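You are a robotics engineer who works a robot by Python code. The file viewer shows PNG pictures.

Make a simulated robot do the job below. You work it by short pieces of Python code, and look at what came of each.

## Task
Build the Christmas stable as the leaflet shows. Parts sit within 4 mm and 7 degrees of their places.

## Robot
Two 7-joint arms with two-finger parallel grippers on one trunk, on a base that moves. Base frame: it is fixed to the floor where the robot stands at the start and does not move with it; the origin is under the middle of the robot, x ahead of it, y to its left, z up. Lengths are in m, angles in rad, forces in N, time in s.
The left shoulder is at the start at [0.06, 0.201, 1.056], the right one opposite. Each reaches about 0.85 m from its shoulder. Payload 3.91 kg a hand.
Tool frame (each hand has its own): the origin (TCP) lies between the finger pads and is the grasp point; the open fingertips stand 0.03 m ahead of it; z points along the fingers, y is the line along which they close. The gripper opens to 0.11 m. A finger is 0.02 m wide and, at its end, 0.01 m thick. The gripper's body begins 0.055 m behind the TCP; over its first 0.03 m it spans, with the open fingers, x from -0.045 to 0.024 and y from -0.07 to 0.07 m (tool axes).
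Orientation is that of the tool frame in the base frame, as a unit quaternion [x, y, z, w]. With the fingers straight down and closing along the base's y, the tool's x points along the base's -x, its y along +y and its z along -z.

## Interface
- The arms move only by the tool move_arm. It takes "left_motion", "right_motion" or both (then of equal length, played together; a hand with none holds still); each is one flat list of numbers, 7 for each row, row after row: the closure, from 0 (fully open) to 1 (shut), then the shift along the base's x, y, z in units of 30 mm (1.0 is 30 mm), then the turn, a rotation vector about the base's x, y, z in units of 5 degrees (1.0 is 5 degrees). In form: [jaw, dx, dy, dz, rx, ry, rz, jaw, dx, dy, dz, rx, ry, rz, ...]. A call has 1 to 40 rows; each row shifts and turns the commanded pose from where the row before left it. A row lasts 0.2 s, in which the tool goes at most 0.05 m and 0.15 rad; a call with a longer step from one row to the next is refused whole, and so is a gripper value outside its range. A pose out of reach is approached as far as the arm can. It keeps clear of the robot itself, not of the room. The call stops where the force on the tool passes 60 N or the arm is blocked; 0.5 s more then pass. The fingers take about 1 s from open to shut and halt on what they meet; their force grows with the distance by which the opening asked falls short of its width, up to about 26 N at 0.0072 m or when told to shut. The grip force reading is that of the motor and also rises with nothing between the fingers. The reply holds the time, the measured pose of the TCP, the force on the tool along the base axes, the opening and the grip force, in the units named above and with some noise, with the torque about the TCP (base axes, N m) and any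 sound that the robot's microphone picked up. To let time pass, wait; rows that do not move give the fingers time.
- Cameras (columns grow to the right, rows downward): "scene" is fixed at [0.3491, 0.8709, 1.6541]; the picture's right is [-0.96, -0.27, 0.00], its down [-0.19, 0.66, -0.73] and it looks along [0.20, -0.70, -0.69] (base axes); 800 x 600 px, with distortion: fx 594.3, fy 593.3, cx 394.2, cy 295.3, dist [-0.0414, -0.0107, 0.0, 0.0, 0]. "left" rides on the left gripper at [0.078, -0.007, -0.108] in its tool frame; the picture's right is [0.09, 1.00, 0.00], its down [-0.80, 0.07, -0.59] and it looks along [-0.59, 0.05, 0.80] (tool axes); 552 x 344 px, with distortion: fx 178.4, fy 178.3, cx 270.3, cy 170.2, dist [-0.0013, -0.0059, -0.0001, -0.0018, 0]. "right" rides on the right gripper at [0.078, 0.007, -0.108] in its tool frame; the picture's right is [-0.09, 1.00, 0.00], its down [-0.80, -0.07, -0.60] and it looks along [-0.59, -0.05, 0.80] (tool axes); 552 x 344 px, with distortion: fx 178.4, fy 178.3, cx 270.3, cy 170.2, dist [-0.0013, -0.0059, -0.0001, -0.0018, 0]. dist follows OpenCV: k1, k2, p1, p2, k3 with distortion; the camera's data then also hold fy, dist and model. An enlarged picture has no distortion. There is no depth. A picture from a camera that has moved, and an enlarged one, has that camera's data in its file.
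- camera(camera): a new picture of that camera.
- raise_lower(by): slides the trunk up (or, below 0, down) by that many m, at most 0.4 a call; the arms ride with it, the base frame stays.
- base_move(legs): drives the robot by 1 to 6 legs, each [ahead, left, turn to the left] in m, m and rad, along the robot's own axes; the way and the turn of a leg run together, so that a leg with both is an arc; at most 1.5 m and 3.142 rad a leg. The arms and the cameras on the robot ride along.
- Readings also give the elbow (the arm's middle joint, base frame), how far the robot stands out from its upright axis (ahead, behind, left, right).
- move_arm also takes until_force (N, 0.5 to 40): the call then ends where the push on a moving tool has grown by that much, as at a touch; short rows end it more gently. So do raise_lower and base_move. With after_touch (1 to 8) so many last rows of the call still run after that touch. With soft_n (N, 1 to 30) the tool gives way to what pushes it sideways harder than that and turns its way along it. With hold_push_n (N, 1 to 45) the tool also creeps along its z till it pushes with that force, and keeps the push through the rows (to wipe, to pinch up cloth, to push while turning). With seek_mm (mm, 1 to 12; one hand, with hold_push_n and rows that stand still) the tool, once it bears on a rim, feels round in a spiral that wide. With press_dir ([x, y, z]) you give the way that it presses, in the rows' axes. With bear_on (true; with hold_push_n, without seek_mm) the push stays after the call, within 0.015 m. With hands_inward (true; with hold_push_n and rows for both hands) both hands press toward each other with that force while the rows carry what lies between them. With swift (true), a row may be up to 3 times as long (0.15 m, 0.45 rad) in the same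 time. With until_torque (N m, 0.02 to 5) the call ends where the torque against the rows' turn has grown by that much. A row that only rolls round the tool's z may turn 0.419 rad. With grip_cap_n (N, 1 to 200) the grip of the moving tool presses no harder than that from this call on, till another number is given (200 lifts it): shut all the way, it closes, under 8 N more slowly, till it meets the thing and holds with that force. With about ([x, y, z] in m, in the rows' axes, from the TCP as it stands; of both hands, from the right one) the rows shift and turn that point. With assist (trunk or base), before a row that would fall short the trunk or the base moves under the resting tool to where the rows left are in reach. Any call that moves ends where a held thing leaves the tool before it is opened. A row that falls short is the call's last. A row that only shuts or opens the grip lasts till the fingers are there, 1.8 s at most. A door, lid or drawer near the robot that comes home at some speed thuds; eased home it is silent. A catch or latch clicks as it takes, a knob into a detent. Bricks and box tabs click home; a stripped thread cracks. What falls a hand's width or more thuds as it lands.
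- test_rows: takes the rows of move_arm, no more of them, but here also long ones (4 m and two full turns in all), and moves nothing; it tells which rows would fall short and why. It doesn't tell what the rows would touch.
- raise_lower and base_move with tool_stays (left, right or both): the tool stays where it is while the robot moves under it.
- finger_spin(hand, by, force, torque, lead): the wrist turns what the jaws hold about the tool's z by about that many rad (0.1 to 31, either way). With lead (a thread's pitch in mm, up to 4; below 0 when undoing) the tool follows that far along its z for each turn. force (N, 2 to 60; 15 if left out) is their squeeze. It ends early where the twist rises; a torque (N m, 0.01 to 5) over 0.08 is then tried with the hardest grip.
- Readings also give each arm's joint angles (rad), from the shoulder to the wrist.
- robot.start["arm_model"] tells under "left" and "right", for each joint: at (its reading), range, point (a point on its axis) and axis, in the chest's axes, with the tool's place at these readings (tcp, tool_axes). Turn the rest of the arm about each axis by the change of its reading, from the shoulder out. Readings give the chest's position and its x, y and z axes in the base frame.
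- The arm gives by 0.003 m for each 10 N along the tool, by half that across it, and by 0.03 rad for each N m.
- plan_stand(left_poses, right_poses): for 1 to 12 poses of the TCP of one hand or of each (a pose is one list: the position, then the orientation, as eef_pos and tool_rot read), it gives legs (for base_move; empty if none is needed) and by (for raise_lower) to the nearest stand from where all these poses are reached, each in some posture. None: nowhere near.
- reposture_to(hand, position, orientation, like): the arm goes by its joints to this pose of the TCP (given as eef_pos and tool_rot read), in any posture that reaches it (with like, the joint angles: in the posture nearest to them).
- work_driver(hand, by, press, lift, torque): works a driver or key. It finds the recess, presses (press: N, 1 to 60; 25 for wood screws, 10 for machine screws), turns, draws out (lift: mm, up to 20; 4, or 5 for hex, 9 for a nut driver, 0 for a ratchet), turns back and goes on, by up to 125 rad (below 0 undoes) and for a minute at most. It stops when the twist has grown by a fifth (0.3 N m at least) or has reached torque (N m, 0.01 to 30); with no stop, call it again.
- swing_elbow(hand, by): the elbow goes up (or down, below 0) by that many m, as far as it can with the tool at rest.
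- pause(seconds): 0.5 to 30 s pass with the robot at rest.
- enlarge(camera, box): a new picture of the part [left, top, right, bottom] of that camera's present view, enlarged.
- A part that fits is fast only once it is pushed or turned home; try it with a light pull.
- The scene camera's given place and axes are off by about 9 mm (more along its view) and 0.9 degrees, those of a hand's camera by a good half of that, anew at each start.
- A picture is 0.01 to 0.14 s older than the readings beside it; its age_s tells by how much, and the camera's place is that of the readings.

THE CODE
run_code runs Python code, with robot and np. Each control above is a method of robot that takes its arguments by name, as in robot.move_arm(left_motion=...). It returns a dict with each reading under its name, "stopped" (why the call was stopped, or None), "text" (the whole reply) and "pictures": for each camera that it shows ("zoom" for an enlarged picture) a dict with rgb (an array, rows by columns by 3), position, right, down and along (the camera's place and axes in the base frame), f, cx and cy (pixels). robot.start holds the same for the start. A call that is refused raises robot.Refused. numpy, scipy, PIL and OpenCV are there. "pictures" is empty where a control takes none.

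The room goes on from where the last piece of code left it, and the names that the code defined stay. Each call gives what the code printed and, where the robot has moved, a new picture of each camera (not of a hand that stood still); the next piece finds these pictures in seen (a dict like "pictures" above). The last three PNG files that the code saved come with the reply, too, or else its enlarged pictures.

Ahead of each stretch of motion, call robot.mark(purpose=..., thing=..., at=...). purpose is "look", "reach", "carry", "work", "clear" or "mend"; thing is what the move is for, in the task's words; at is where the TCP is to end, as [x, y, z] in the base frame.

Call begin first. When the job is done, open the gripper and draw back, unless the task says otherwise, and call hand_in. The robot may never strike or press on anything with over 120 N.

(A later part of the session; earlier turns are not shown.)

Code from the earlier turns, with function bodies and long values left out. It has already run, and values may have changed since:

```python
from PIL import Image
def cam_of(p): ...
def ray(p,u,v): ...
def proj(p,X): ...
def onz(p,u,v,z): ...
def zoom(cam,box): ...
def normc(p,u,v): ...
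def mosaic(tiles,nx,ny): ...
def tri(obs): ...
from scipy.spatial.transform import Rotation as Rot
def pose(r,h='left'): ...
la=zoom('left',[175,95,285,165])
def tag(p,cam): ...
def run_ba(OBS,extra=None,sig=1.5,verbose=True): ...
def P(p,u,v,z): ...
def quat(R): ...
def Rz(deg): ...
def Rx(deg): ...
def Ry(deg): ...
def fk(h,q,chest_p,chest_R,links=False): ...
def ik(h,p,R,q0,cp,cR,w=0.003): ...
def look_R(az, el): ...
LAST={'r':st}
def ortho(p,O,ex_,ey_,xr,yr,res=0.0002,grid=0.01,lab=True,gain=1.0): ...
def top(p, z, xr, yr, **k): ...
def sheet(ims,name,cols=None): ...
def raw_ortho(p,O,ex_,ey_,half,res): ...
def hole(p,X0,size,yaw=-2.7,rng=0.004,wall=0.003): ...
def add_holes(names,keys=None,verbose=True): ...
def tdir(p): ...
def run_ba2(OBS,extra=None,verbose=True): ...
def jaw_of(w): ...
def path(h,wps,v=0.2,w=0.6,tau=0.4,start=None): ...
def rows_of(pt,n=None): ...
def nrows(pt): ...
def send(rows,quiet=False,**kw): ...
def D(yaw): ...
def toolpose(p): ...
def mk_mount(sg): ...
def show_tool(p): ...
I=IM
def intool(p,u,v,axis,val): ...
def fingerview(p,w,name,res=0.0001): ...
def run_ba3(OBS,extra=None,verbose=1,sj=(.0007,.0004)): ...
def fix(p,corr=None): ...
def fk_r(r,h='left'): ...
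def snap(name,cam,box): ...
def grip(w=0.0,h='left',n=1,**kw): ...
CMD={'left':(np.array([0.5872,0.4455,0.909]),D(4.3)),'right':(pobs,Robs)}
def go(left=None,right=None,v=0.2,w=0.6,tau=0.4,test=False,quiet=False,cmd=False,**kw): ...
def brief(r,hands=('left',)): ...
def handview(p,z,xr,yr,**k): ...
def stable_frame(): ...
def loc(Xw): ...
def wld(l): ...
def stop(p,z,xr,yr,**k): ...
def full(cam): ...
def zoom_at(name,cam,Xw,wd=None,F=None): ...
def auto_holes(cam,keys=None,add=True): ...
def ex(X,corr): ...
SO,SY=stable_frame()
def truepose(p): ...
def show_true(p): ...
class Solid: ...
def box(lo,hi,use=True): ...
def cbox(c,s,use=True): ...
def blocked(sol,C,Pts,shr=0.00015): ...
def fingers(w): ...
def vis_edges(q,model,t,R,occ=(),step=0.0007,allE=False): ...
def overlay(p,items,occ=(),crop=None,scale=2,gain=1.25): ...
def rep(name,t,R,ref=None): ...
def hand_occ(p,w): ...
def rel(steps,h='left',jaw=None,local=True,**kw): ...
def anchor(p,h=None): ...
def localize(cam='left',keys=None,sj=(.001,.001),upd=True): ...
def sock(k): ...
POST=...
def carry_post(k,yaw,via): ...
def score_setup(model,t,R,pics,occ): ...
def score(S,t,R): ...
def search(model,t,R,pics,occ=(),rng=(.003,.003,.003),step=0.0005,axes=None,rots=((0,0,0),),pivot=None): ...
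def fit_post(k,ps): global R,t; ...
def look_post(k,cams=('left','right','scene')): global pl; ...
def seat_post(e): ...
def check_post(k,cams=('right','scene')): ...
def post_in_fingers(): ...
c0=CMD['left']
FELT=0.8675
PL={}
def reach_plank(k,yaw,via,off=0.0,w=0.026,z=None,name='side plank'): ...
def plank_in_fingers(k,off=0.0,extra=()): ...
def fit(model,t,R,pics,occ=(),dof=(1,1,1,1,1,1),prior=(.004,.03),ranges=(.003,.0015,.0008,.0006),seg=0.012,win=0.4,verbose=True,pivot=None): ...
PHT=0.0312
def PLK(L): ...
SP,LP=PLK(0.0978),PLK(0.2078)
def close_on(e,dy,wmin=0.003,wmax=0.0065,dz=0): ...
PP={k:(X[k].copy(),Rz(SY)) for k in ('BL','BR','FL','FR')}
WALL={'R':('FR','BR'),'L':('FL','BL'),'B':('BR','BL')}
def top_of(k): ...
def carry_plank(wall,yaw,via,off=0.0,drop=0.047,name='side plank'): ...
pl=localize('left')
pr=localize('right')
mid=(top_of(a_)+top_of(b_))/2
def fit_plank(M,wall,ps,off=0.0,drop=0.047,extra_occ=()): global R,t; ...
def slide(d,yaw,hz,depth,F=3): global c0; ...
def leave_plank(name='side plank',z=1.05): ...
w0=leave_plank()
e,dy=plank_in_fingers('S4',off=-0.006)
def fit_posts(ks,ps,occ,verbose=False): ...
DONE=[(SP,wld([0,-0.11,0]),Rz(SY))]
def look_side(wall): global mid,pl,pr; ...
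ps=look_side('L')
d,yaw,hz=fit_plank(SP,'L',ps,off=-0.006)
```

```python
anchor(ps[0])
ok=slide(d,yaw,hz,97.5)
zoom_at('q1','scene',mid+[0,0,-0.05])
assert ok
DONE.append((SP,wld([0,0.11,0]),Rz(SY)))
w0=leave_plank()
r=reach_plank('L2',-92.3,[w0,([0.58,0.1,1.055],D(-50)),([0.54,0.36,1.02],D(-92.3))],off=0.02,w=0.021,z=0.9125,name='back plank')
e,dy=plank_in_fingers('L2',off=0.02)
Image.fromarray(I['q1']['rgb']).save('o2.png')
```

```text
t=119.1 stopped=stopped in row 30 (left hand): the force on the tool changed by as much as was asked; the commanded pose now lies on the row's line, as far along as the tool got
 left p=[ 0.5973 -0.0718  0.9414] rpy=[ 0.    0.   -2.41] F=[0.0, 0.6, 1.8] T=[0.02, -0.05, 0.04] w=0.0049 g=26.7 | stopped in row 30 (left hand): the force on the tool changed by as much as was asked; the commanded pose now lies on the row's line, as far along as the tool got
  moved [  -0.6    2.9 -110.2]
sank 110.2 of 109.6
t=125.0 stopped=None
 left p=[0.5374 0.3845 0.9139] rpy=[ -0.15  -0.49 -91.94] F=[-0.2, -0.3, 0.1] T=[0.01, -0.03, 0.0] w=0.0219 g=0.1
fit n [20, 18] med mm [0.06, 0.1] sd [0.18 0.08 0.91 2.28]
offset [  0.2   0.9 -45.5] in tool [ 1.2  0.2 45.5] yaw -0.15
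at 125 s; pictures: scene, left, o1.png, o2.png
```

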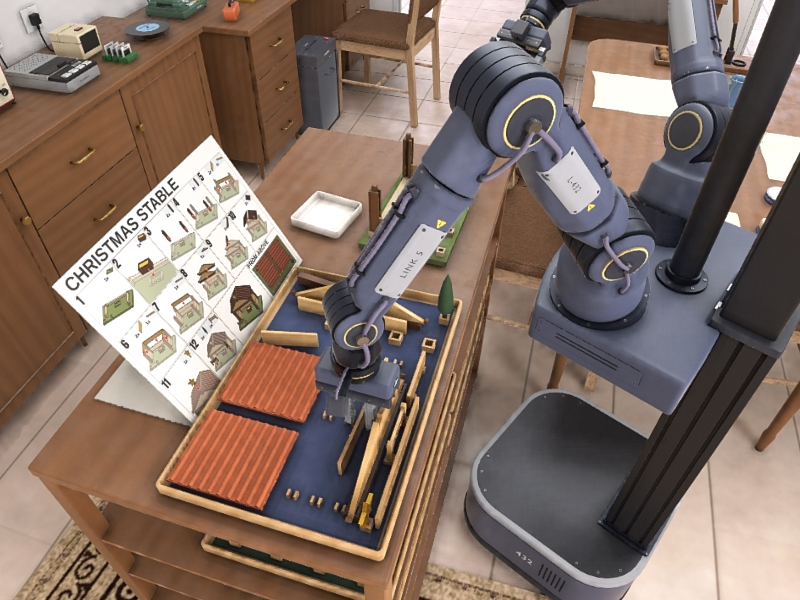

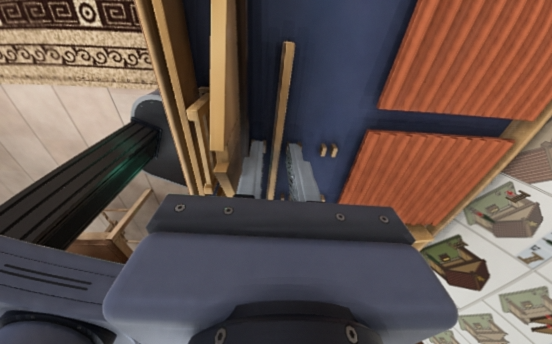

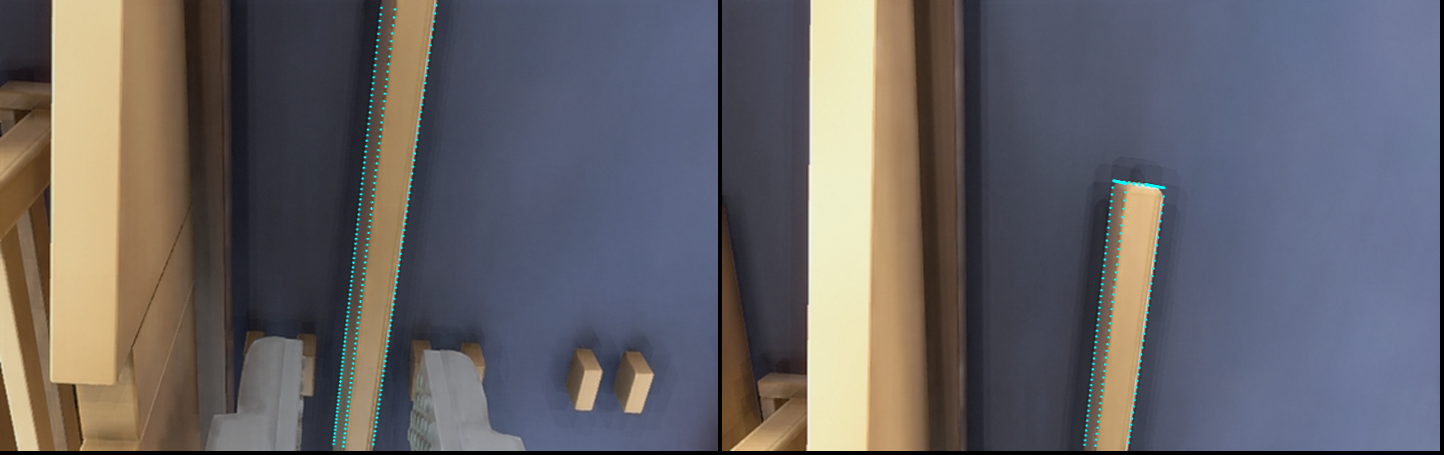

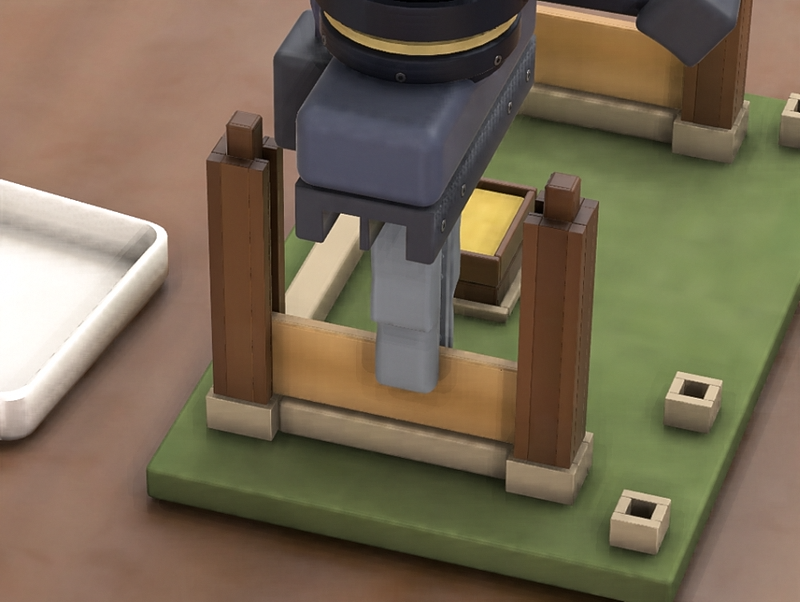

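```python
def look_back():
    global pl,pr,mid
    pl=localize('left'); pr=localize('right')
    if pl is not None: show_true(pl)
    a_,b_=top_of('BR'),top_of('BL'); mid=(a_+b_)/2
    return [zoom_at('p1','left',b_+[0,-0.012,0.01],wd=130),zoom_at('p1b','left',b_+[0,-0.055,0.03],wd=130),zoom_at('p2','right',a_+[0,0.03,0.01]),zoom_at('p3','right',b_+[0,-0.03,0.0]),zoom_at('p4','scene',mid+[0,0.01,-0.005])]
r=close_on(e*[1,0,1],dy)
r=carry_plank('B',SY-90,[([0.54,0.38,1.0],None),([0.60,0.14,1.08],None),([0.655,-0.13,1.08],D(SY-90))],off=-0.0188,drop=0.046,name='back plank')
ps=look_back(); d,yaw,hz=fit_plank(LP,'B',ps,off=-0.0188,drop=0.046)
```

```text
t=126.3 stopped=None
 left p=[0.5378 0.3837 0.9144] rpy=[ -0.16  -0.17 -92.43] F=[-1.2, -0.1, 2.0] T=[0.01, -0.03, -0.05] w=0.0048 g=26.1 | meanF [[0.02, 0.21, 0.06]]
t=131.5 stopped=None
 left p=[ 0.6552 -0.1688  1.0504] rpy=[  0.08   0.08 -92.27] F=[-0.5, -0.4, -0.2] T=[-0.06, 0.01, -0.05] w=0.0048 g=26.1
f2 [-1.92 -0.58] [9.  8.9] 0.96; tr [-1.81 -0.81] [8.8 8.7] 0.96; 
left jit [-0.06 -0.39 -0.3   1.59  0.49 -0.36] res 0.2
f1 [-0.04  0.45] [8.8 8.5] 0.93; f2 [-0.05  0.08] [8.9 8.4] 0.94; tr [-0.06  0.07] [8.7 8.6] 0.95; 
right jit [-0.08 -0.01 -0.41  0.17 -0.2  -0.29] res 0.3
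true tool [ 0.6555 -0.1684  1.0487] local [ 55.06  16.67 158.52] [  0.07   0.18 -90.04]
BR foot [  54.9  -110.55   -0.23] top [  54.89 -110.56   97.77] rpy [ 0.01 -0.01  0.59]
BL foot [ 55.04 110.1   -0.46] top [ 55.02 110.07  97.54] rpy [ 0.02 -0.01 -0.64]
fit n [15, 15, 53, 52, 45] med mm [0.14, 0.17, 0.2, 0.18, 0.27] sd [0.06 0.07 0.08 1.   2.87 0.6 ]
in hand [-19.6  -0.   48.3] gap 210.63 | end BR [-1.09 -0.12 12.34] end BL [-3.92 -0.11 12.74] lean -0.07 => move [-0.12  2.5   0.  ] yaw -0.0
at 132 s; pictures: scene, left, o1.png
```

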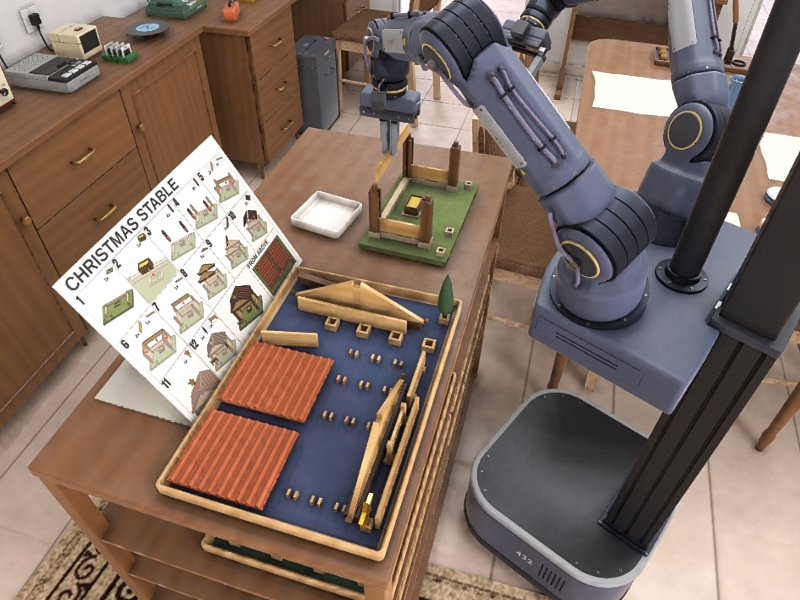

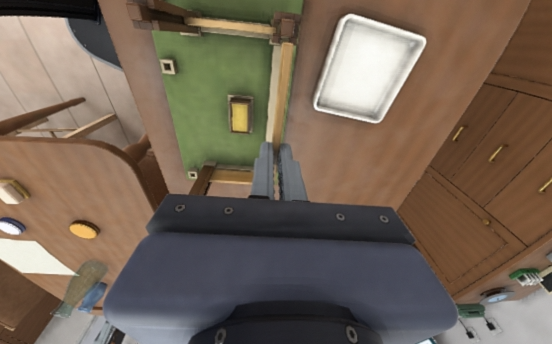

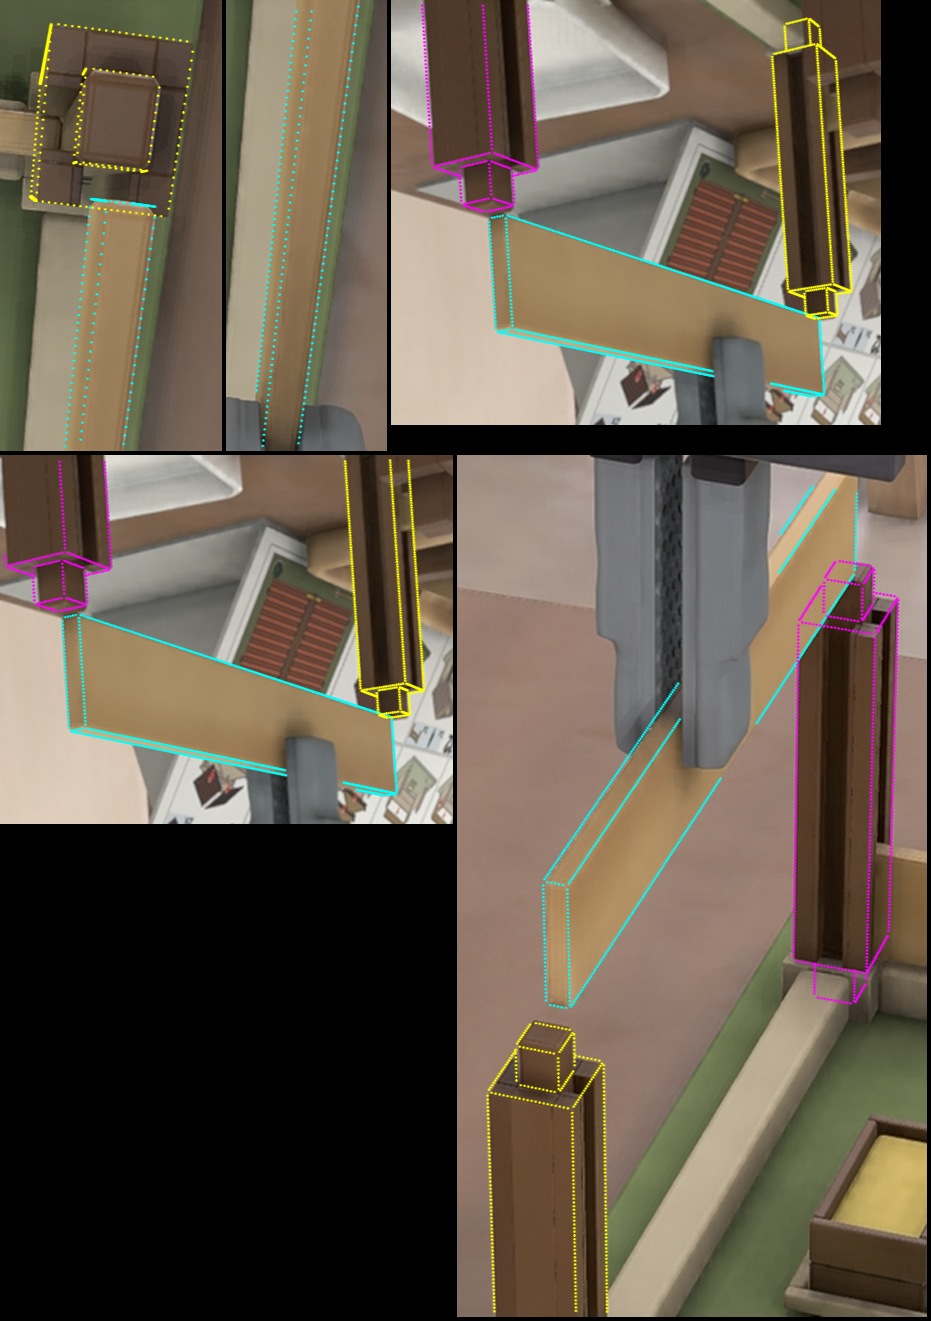

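```python
anchor(ps[0])
ok=slide([d[0],2.65],0,hz,97.5)
zoom_at('q1','scene',mid+[0,0,-0.06]); zoom_at('q2','right',mid+[0,0,-0.06],wd=130)
```

```text
t=138.1 stopped=stopped in row 30 (left hand): the force on the tool changed by as much as was asked; the commanded pose now lies on the row's line, as far along as the tool got
 left p=[ 0.6557 -0.1658  0.9398] rpy=[  0.08   0.08 -92.27] F=[0.3, -0.4, 0.6] T=[-0.02, 0.0, 0.03] w=0.0048 g=26.0 | stopped in row 30 (left hand): the force on the tool changed by as much as was asked; the commanded pose now lies on the row's line, as far along as the tool got
  moved [   0.4    3.  -110.6]
sank 110.6 of 110.0
at 138 s; pictures: scene, left, 403_zoom.png, 405_zoom.png
```

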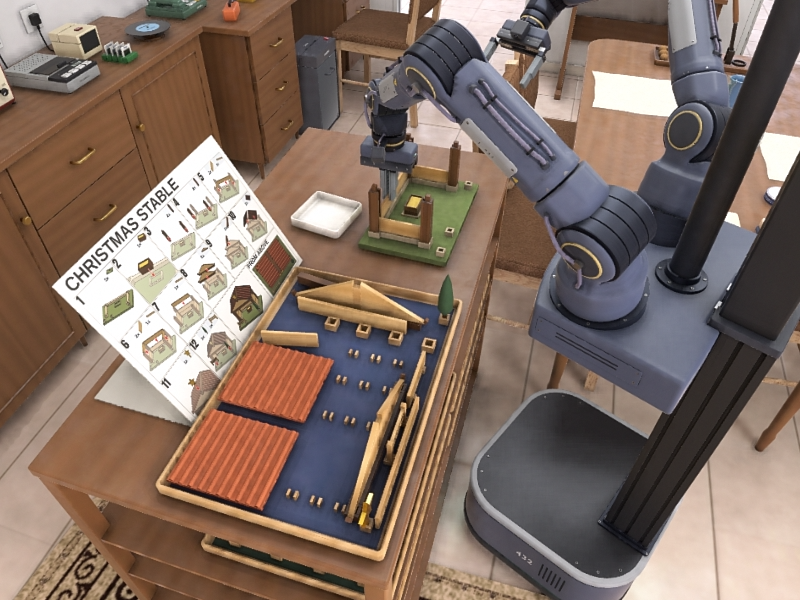

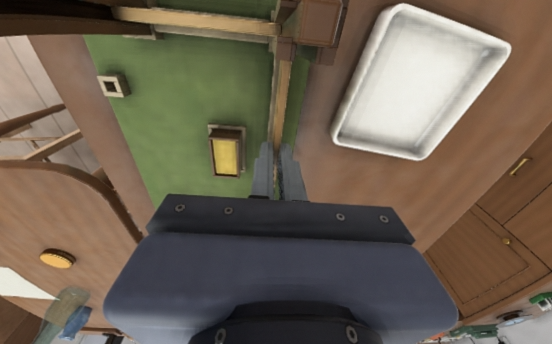

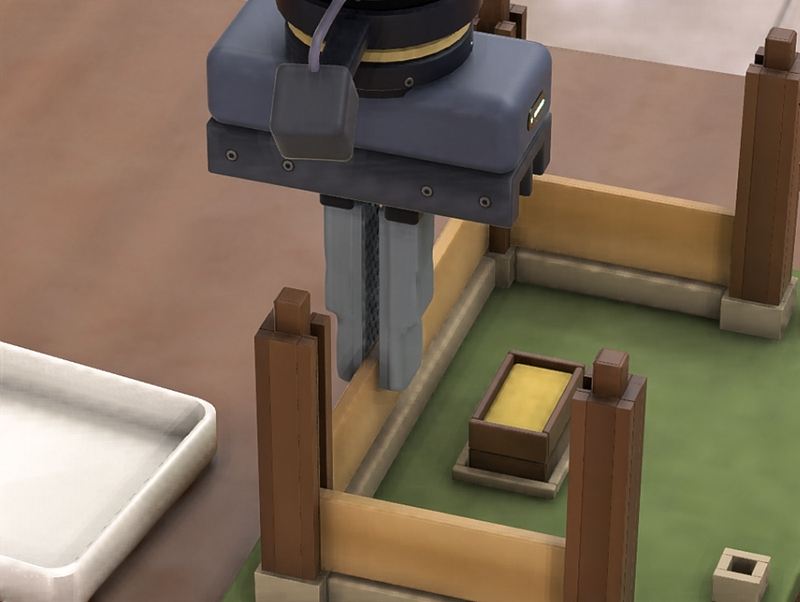

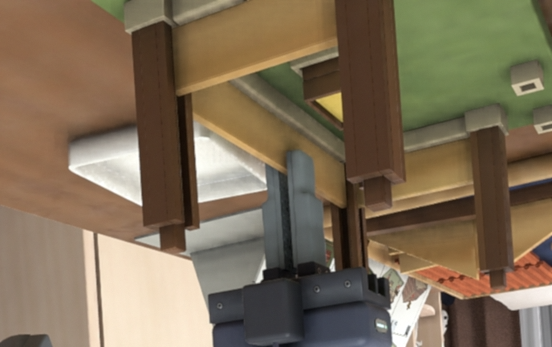

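```python
DONE.append((LP,wld([0.055,0,0]),Rz(SY+90)))
w0=leave_plank('back plank')
r=reach_plank('S2',-90.4,[w0,([0.56,0.08,1.058],D(-90.4)),([0.48,0.25,1.03],None)],off=-0.015,w=0.021,z=0.913)
e,dy=plank_in_fingers('S2',off=-0.015)
snap('r1','left',[215,0,375,110]); snap('r2','left',[380,20,552,190])
```

```text
t=143.7 stopped=None
 left p=[0.4745 0.265  0.9143] rpy=[ -0.32  -0.   -90.49] F=[-0.6, -0.2, 0.2] T=[0.0, 0.0, -0.01] w=0.0221 g=0.1
fit n [28, 12] med mm [0.12, 0.08] sd [0.12 0.18 0.93 2.96]
offset [  0.7  -0.8 -47.1] in tool [-0.9  0.9 47.1] yaw 0.33
at 144 s; pictures: scene, left, o1.png
```

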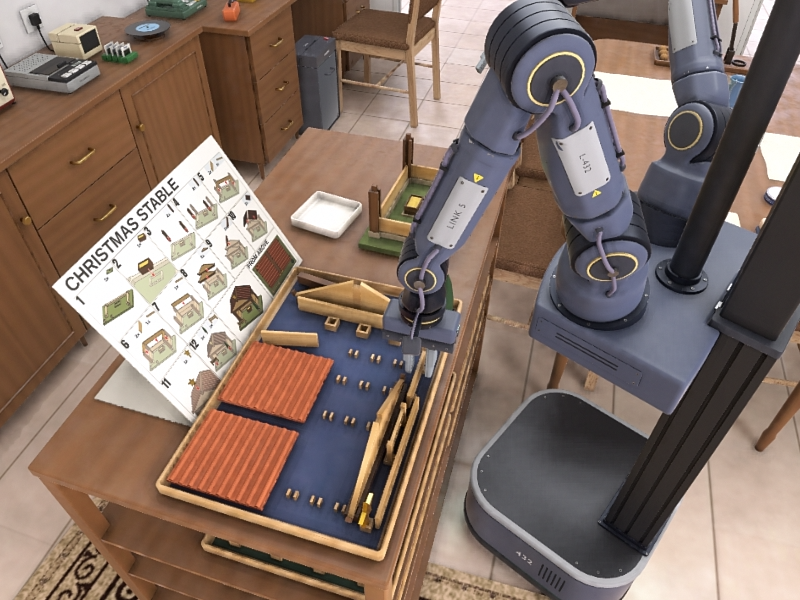

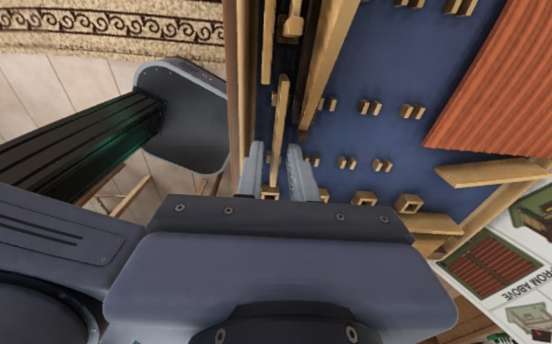

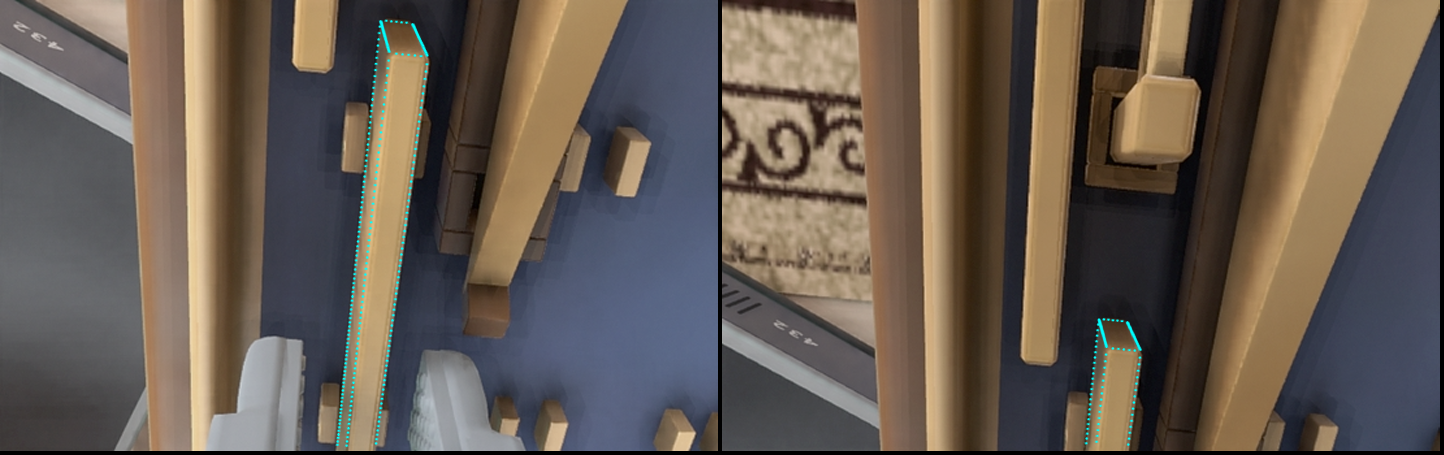

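```python
r=close_on(e*[1,0,1],dy)
r=carry_plank('R',SY,[([0.477,0.263,1.01],None),([0.53,0.17,1.075],D(-70)),([0.606,-0.2,1.08],D(SY))],off=0.014,drop=0.048)
ps=look_side('R'); d,yaw,hz=fit_plank(SP,'R',ps,off=0.014)
```

```text
t=144.7 stopped=None
 left p=[0.477  0.2641 0.915 ] rpy=[ -0.32   0.16 -90.49] F=[-0.1, 0.4, 0.5] T=[0.0, 0.01, -0.01] w=0.0048 g=26.6 | meanF [[-0.02, 0.07, 0.23]]
t=149.7 stopped=None
 left p=[ 0.6104 -0.2972  1.0507] rpy=[ 0.12 -0.34 -2.75] F=[0.0, 0.0, 0.0] T=[0.02, 0.01, -0.04] w=0.0048 g=26.6
f1 [-0.2  1. ] [9.  8.9] 0.94; f2 [-0.29  0.87] [9.  8.9] 0.94; tr [-0.45  0.52] [8.8 8.6] 0.96; 
left jit [-0.13 -0.11  0.81  0.38 -0.47 -0.49] res 0.3
f1 [-0.04  0.06] [8.8 8.5] 0.93; f2 [-0.01 -0.23] [8.8 8.4] 0.94; tr [ 0.04 -0.07] [8.8 8.6] 0.95; 
right jit [-0.07 -0.   -0.48  0.13 -0.13 -0.29] res 0.4
true tool [ 0.6096 -0.2957  1.0498] local [  14.32 -112.39  159.58] [ 0.05 -0.26 -0.39]
FR foot [ -55.13 -109.82   -0.34] top [ -55.17 -109.83   97.66] rpy [ 0.01 -0.02  0.28]
BR foot [  54.94 -110.29   -0.48] top [  54.91 -110.26   97.52] rpy [-0.02 -0.02  0.51]
fit n [18, 30, 32] med mm [0.28, 0.14, 0.11] sd [0.08 0.12 0.07 4.15 2.3  2.35]
in hand [13.9 -0.  47.5] gap 100.08 | end FR [ 1.89 -2.11 14.11] end BR [-0.39 -2.37 14.83] lean 0.17 => move [-0.74  2.24  0.  ] yaw 0.16
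at 150 s; pictures: scene, left, o1.png
```

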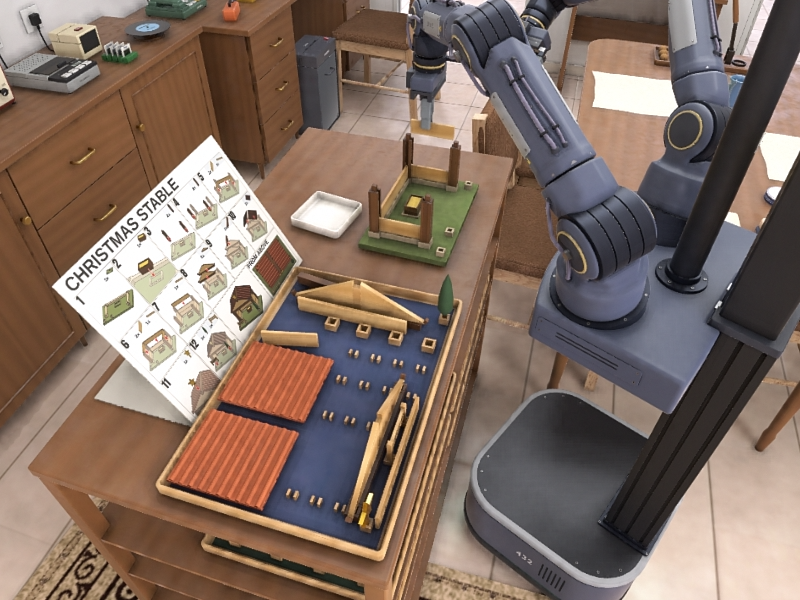

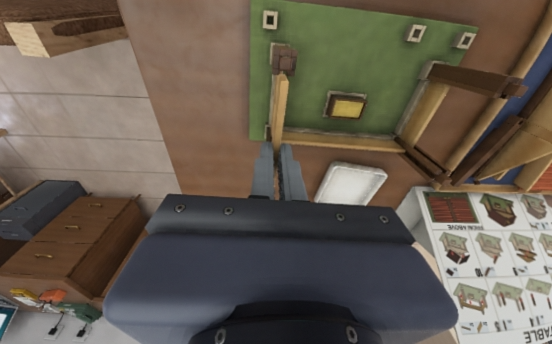

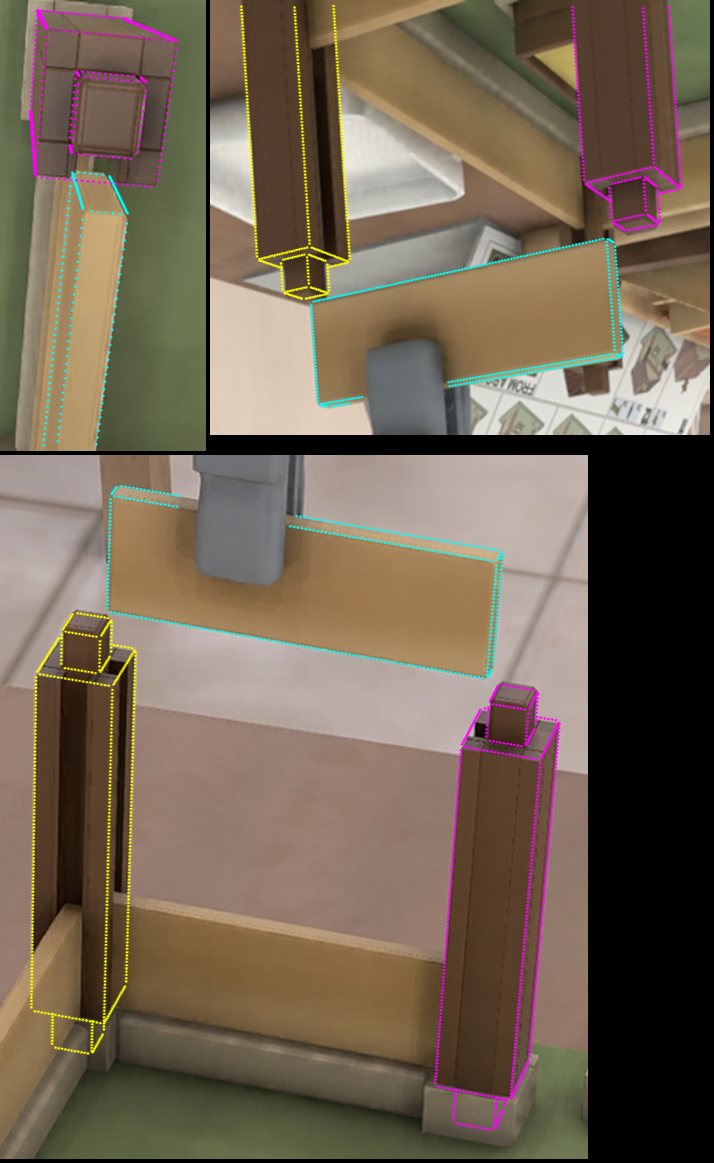

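```python
anchor(ps[0])
ok=slide(d,yaw,hz,66.3)
zoom_at('q1','scene',mid+[0,0,-0.05])
assert ok
DONE.append((SP,wld([0,-0.11,PHT]),Rz(SY)))
w0=leave_plank()
r=reach_plank('S3',12.5,[w0,([0.66,0.03,1.058],D(5)),([0.70,0.24,1.02],D(12.5))],off=-0.008,w=0.021,z=0.9145)
e,dy=plank_in_fingers('S3',off=-0.008)
snap('r3','left',[290,20,500,190])
Image.fromarray(I['q1']['rgb']).save('o2.png')
```

```text
t=154.8 stopped=stopped in row 23 (left hand): the force on the tool changed by as much as was asked; the commanded pose now lies on the row's line, as far along as the tool got
 left p=[ 0.608  -0.2926  0.9727] rpy=[ 0.12 -0.11 -2.29] F=[-0.6, -1.1, 0.0] T=[0.0, 0.04, 0.01] w=0.0048 g=25.8 | stopped in row 23 (left hand): the force on the tool changed by as much as was asked; the commanded pose now lies on the row's line, as far along as the tool got
  moved [ -2.6   4.5 -78. ]
sank 78.0 of 80.8
Traceback (most recent call last):
  File "code77", line 5, in <module>
    assert ok
           ^^
AssertionError
at 155 s; pictures: scene, left, 441_zoom.png
```

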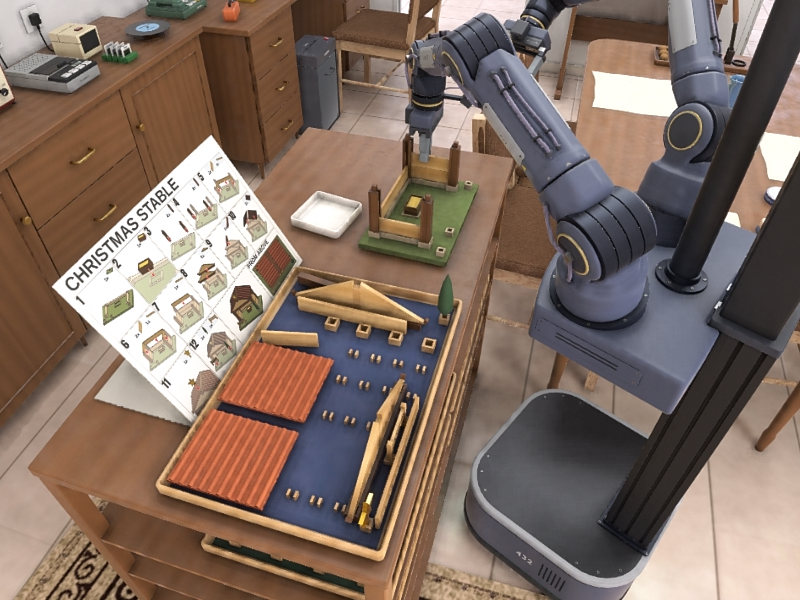

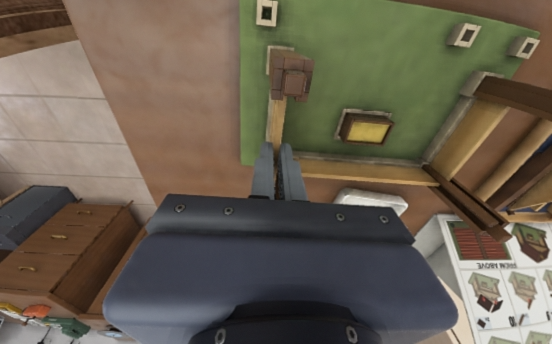

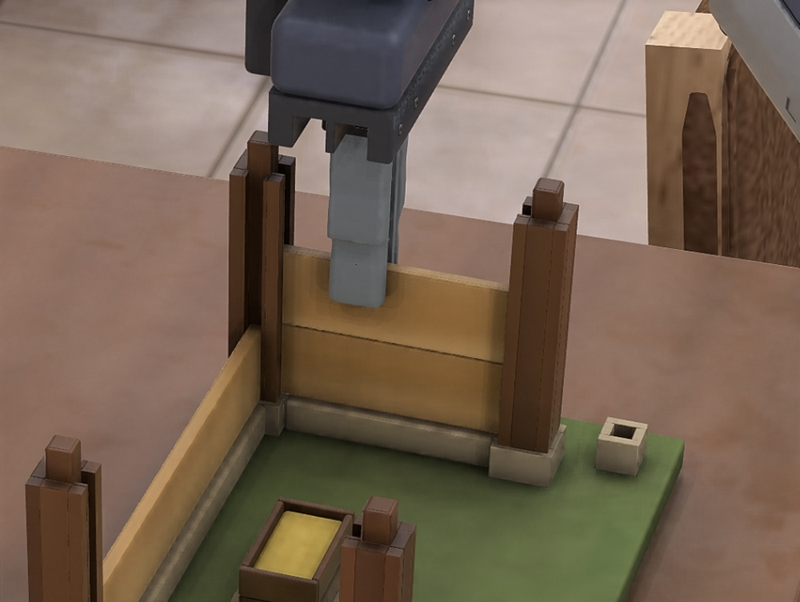

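```python
CMD['left']=(c0[0]+Rz(SY)@np.array([d[0],d[1],-79.5])/1000,Rz(yaw)@c0[1])
DONE.append((SP,wld([0,-0.11,0.032]),Rz(SY)))
w0=leave_plank()
r=reach_plank('S3',12.5,[w0,([0.66,0.03,1.058],D(5)),([0.70,0.24,1.02],D(12.5))],off=-0.008,w=0.021,z=0.9145)
e,dy=plank_in_fingers('S3',off=-0.008)
snap('r3','left',[290,20,500,190])
Image.fromarray(I['r3']['rgb']).save('o2.png')
```

```text
t=160.7 stopped=None
 left p=[0.7028 0.256  0.9151] rpy=[ 0.23 -0.02 12.52] F=[0.1, -0.5, -0.4] T=[-0.03, 0.04, -0.01] w=0.0219 g=0.1
fit n [22, 4] med mm [0.16, 0.14] sd [0.26 0.16 0.91 3.38]
offset [  0.2  -2.5 -48.4] in tool [ 0.4 -2.7 48.4] yaw -0.15
at 161 s; pictures: scene, left, o1.png, o2.png
```

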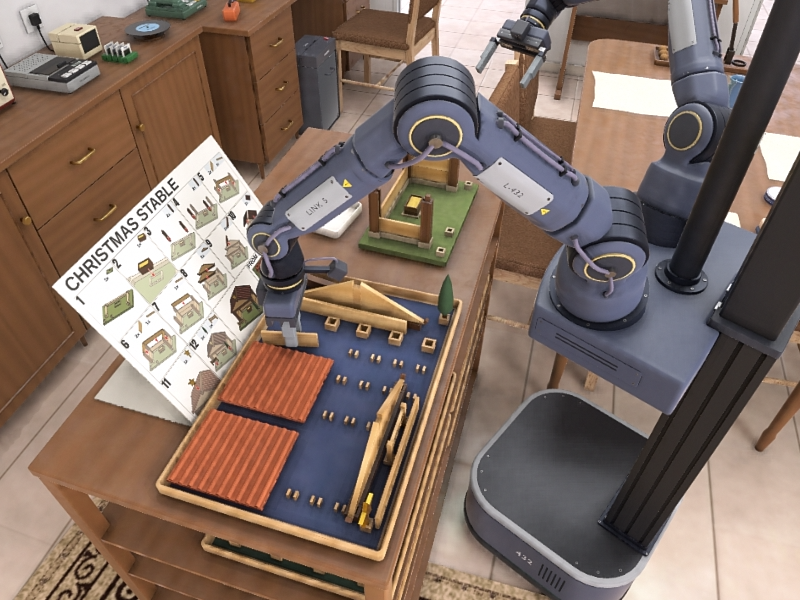

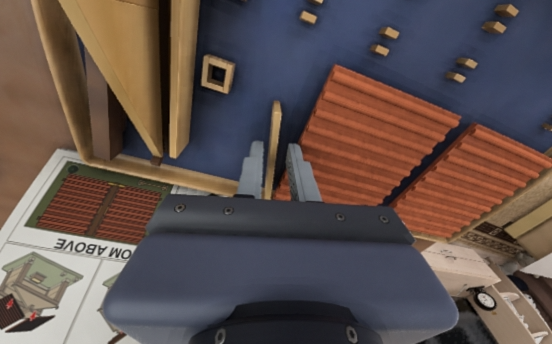

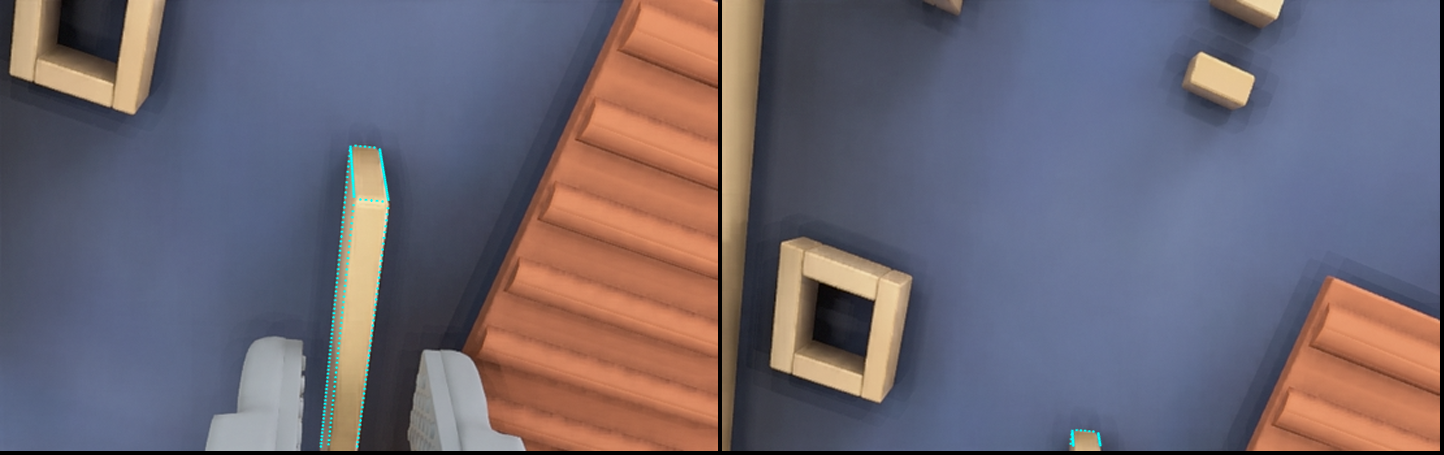

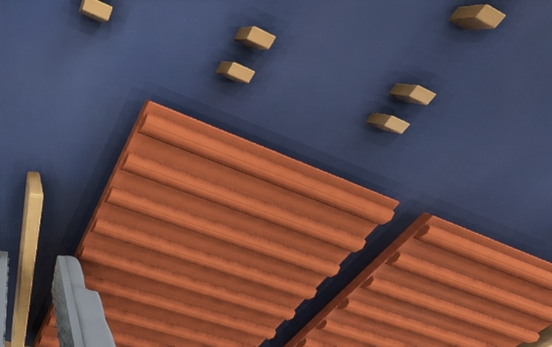

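```python
snap('r4','left',[305,55,397,115]); snap('r5','left',[60,0,220,175]); snap('r6','left',[420,95,512,160]); snap('r7','left',[120,110,212,175])
r=close_on(e,dy)
r=carry_plank('L',SY,[([0.702,0.252,1.0],None),([0.64,0.08,1.078],D(3)),([0.597,-0.055,1.078],D(SY))],off=-0.008,drop=0.049)
ps=look_side('L'); d,yaw,hz=fit_plank(SP,'L',ps,off=-0.008,drop=0.0485)
sheet([Image.fromarray(I[n]['rgb']) for n in ('r4','r5','r6','r7')],'o2.png',2)
```

```text
moved [-1.3 -2.1  1. ]
t=162.1 stopped=None
 left p=[0.7018 0.2537 0.9161] rpy=[ 0.34 -0.04 12.63] F=[0.1, 0.0, -0.3] T=[0.01, 0.0, 0.01] w=0.0049 g=25.8 | meanF [[-0.01, 0.09, -0.24]]
t=165.7 stopped=None
 left p=[ 0.5955 -0.0733  1.0514] rpy=[ 0.   -0.11 -2.06] F=[1.0, 0.1, 0.3] T=[-0.02, 0.02, 0.02] w=0.0049 g=26.1
f1 [-1.52 -0.72] [8.8 8.9] 0.96; f2 [-1.48 -0.91] [8.8 9. ] 0.96; tr [-1.44 -1.58] [8.7 8.8] 0.95; 
left jit [ 0.45 -0.33 -0.29  1.41  0.68 -0.85] res 0.3
f1 [-0.09  0.03] [8.7 8.4] 0.93; f2 [-0.01 -0.22] [8.9 8.4] 0.94; tr [ 0.01 -0.02] [8.7 8.6] 0.95; 
right jit [-0.03 -0.   -0.5   0.11 -0.16 -0.26] res 0.5
true tool [ 0.5958 -0.0732  1.0502] local [ -8.36 109.39 160.05] [-0.11 -0.    0.23]
FL foot [-54.68 110.18  -0.26] top [-54.79 110.29  97.74] rpy [-0.06 -0.06  0.38]
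BL foot [ 55.16 110.3   -0.58] top [ 55.09 110.3   97.42] rpy [-0.   -0.04  0.52]
fit n [17, 29, 32] med mm [0.08, 0.28, 0.17] sd [0.09 0.11 0.09 3.46 2.63 2.68]
in hand [-8.5 -0.2 49.7] gap 99.88 | end FL [ 1.04 -1.27 12.67] end BL [-1.04 -1.11 12.83] lean 0.5 => move [0.   1.19 0.  ] yaw -0.09
at 166 s; pictures: scene, left, o1.png, o2.png
```

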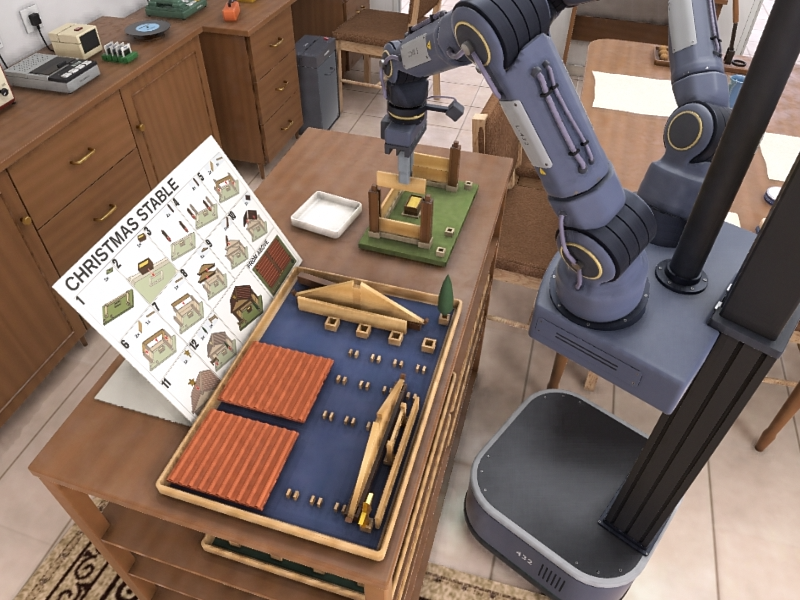

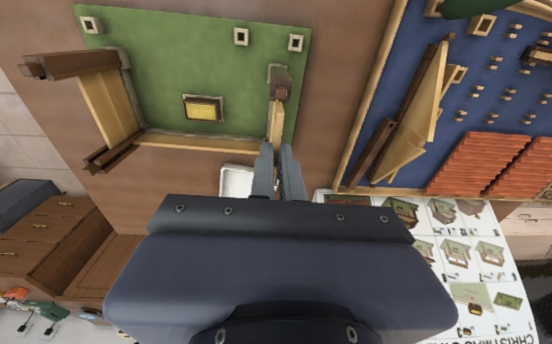

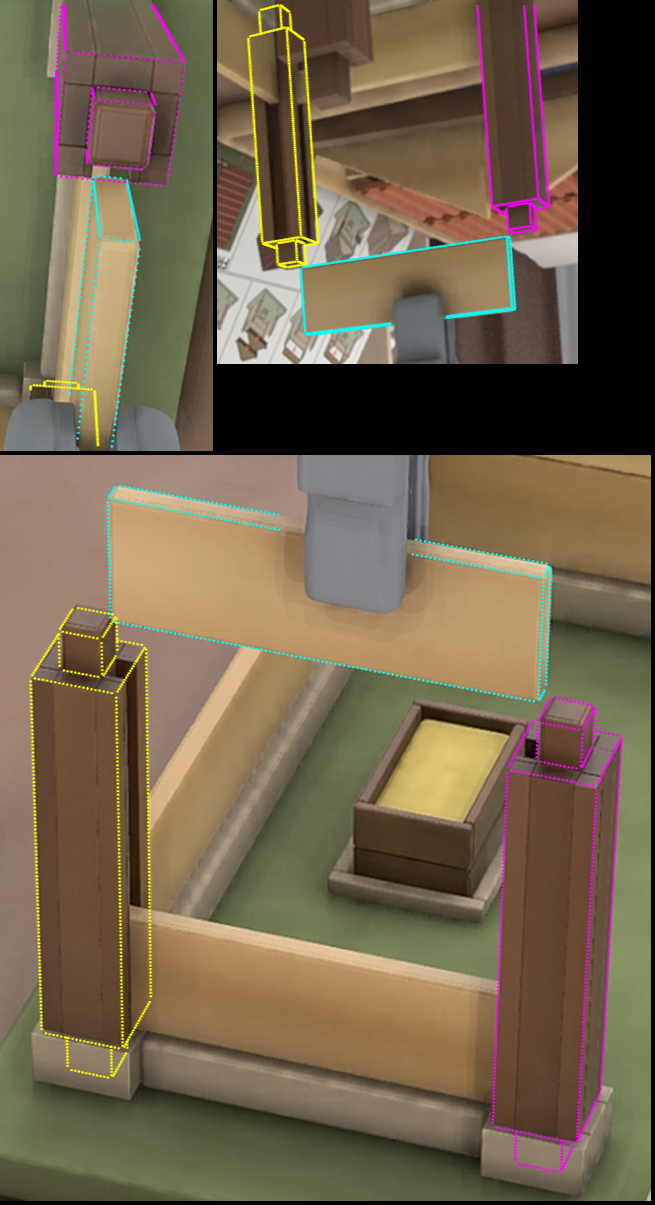

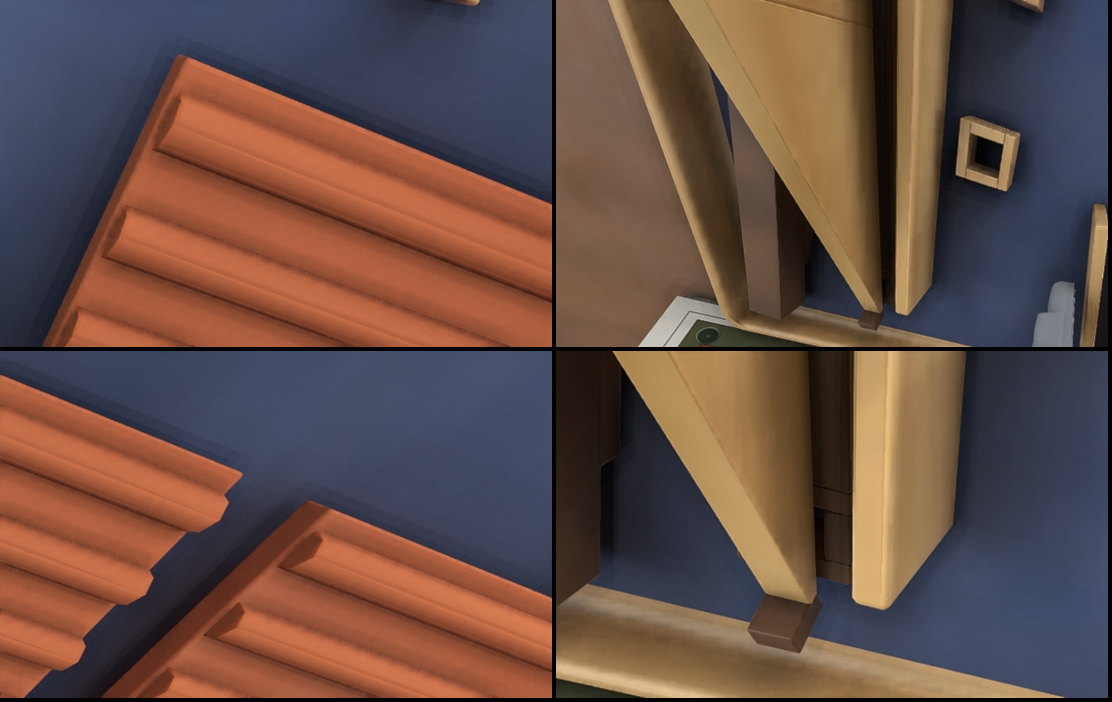

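```python
anchor(ps[0])
ok=slide(d,yaw,hz,65.3)
zoom_at('q1','scene',mid+[0,0,-0.05])
ims=[]
for z in (0.882,0.886,0.890):
    ims+= [top(I[n],z,(0.435,0.485),(0.335,0.355),res=0.00012,grid=0.005) for n in ('r1','n4')]
    ims+= [top(la,z,(0.435,0.485),(0.2,0.22),res=0.00012,grid=0.005)]
sheet(ims,'o1.png')
Image.fromarray(I['q1']['rgb']).save('o2.png')
```

```text
t=170.9 stopped=stopped in row 23 (left hand): the force on the tool changed by as much as was asked; the commanded pose now lies on the row's line, as far along as the tool got
 left p=[ 0.5962 -0.0732  0.9737] rpy=[-0.11 -0.12 -2.06] F=[-0.2, 0.4, 2.1] T=[-0.03, -0.01, -0.04] w=0.0049 g=25.9 | stopped in row 23 (left hand): the force on the tool changed by as much as was asked; the commanded pose now lies on the row's line, as far along as the tool got
  moved [  0.7   0.1 -77.7]
sank 77.7 of 78.1
at 171 s; pictures: scene, left, o1.png, o2.png
```

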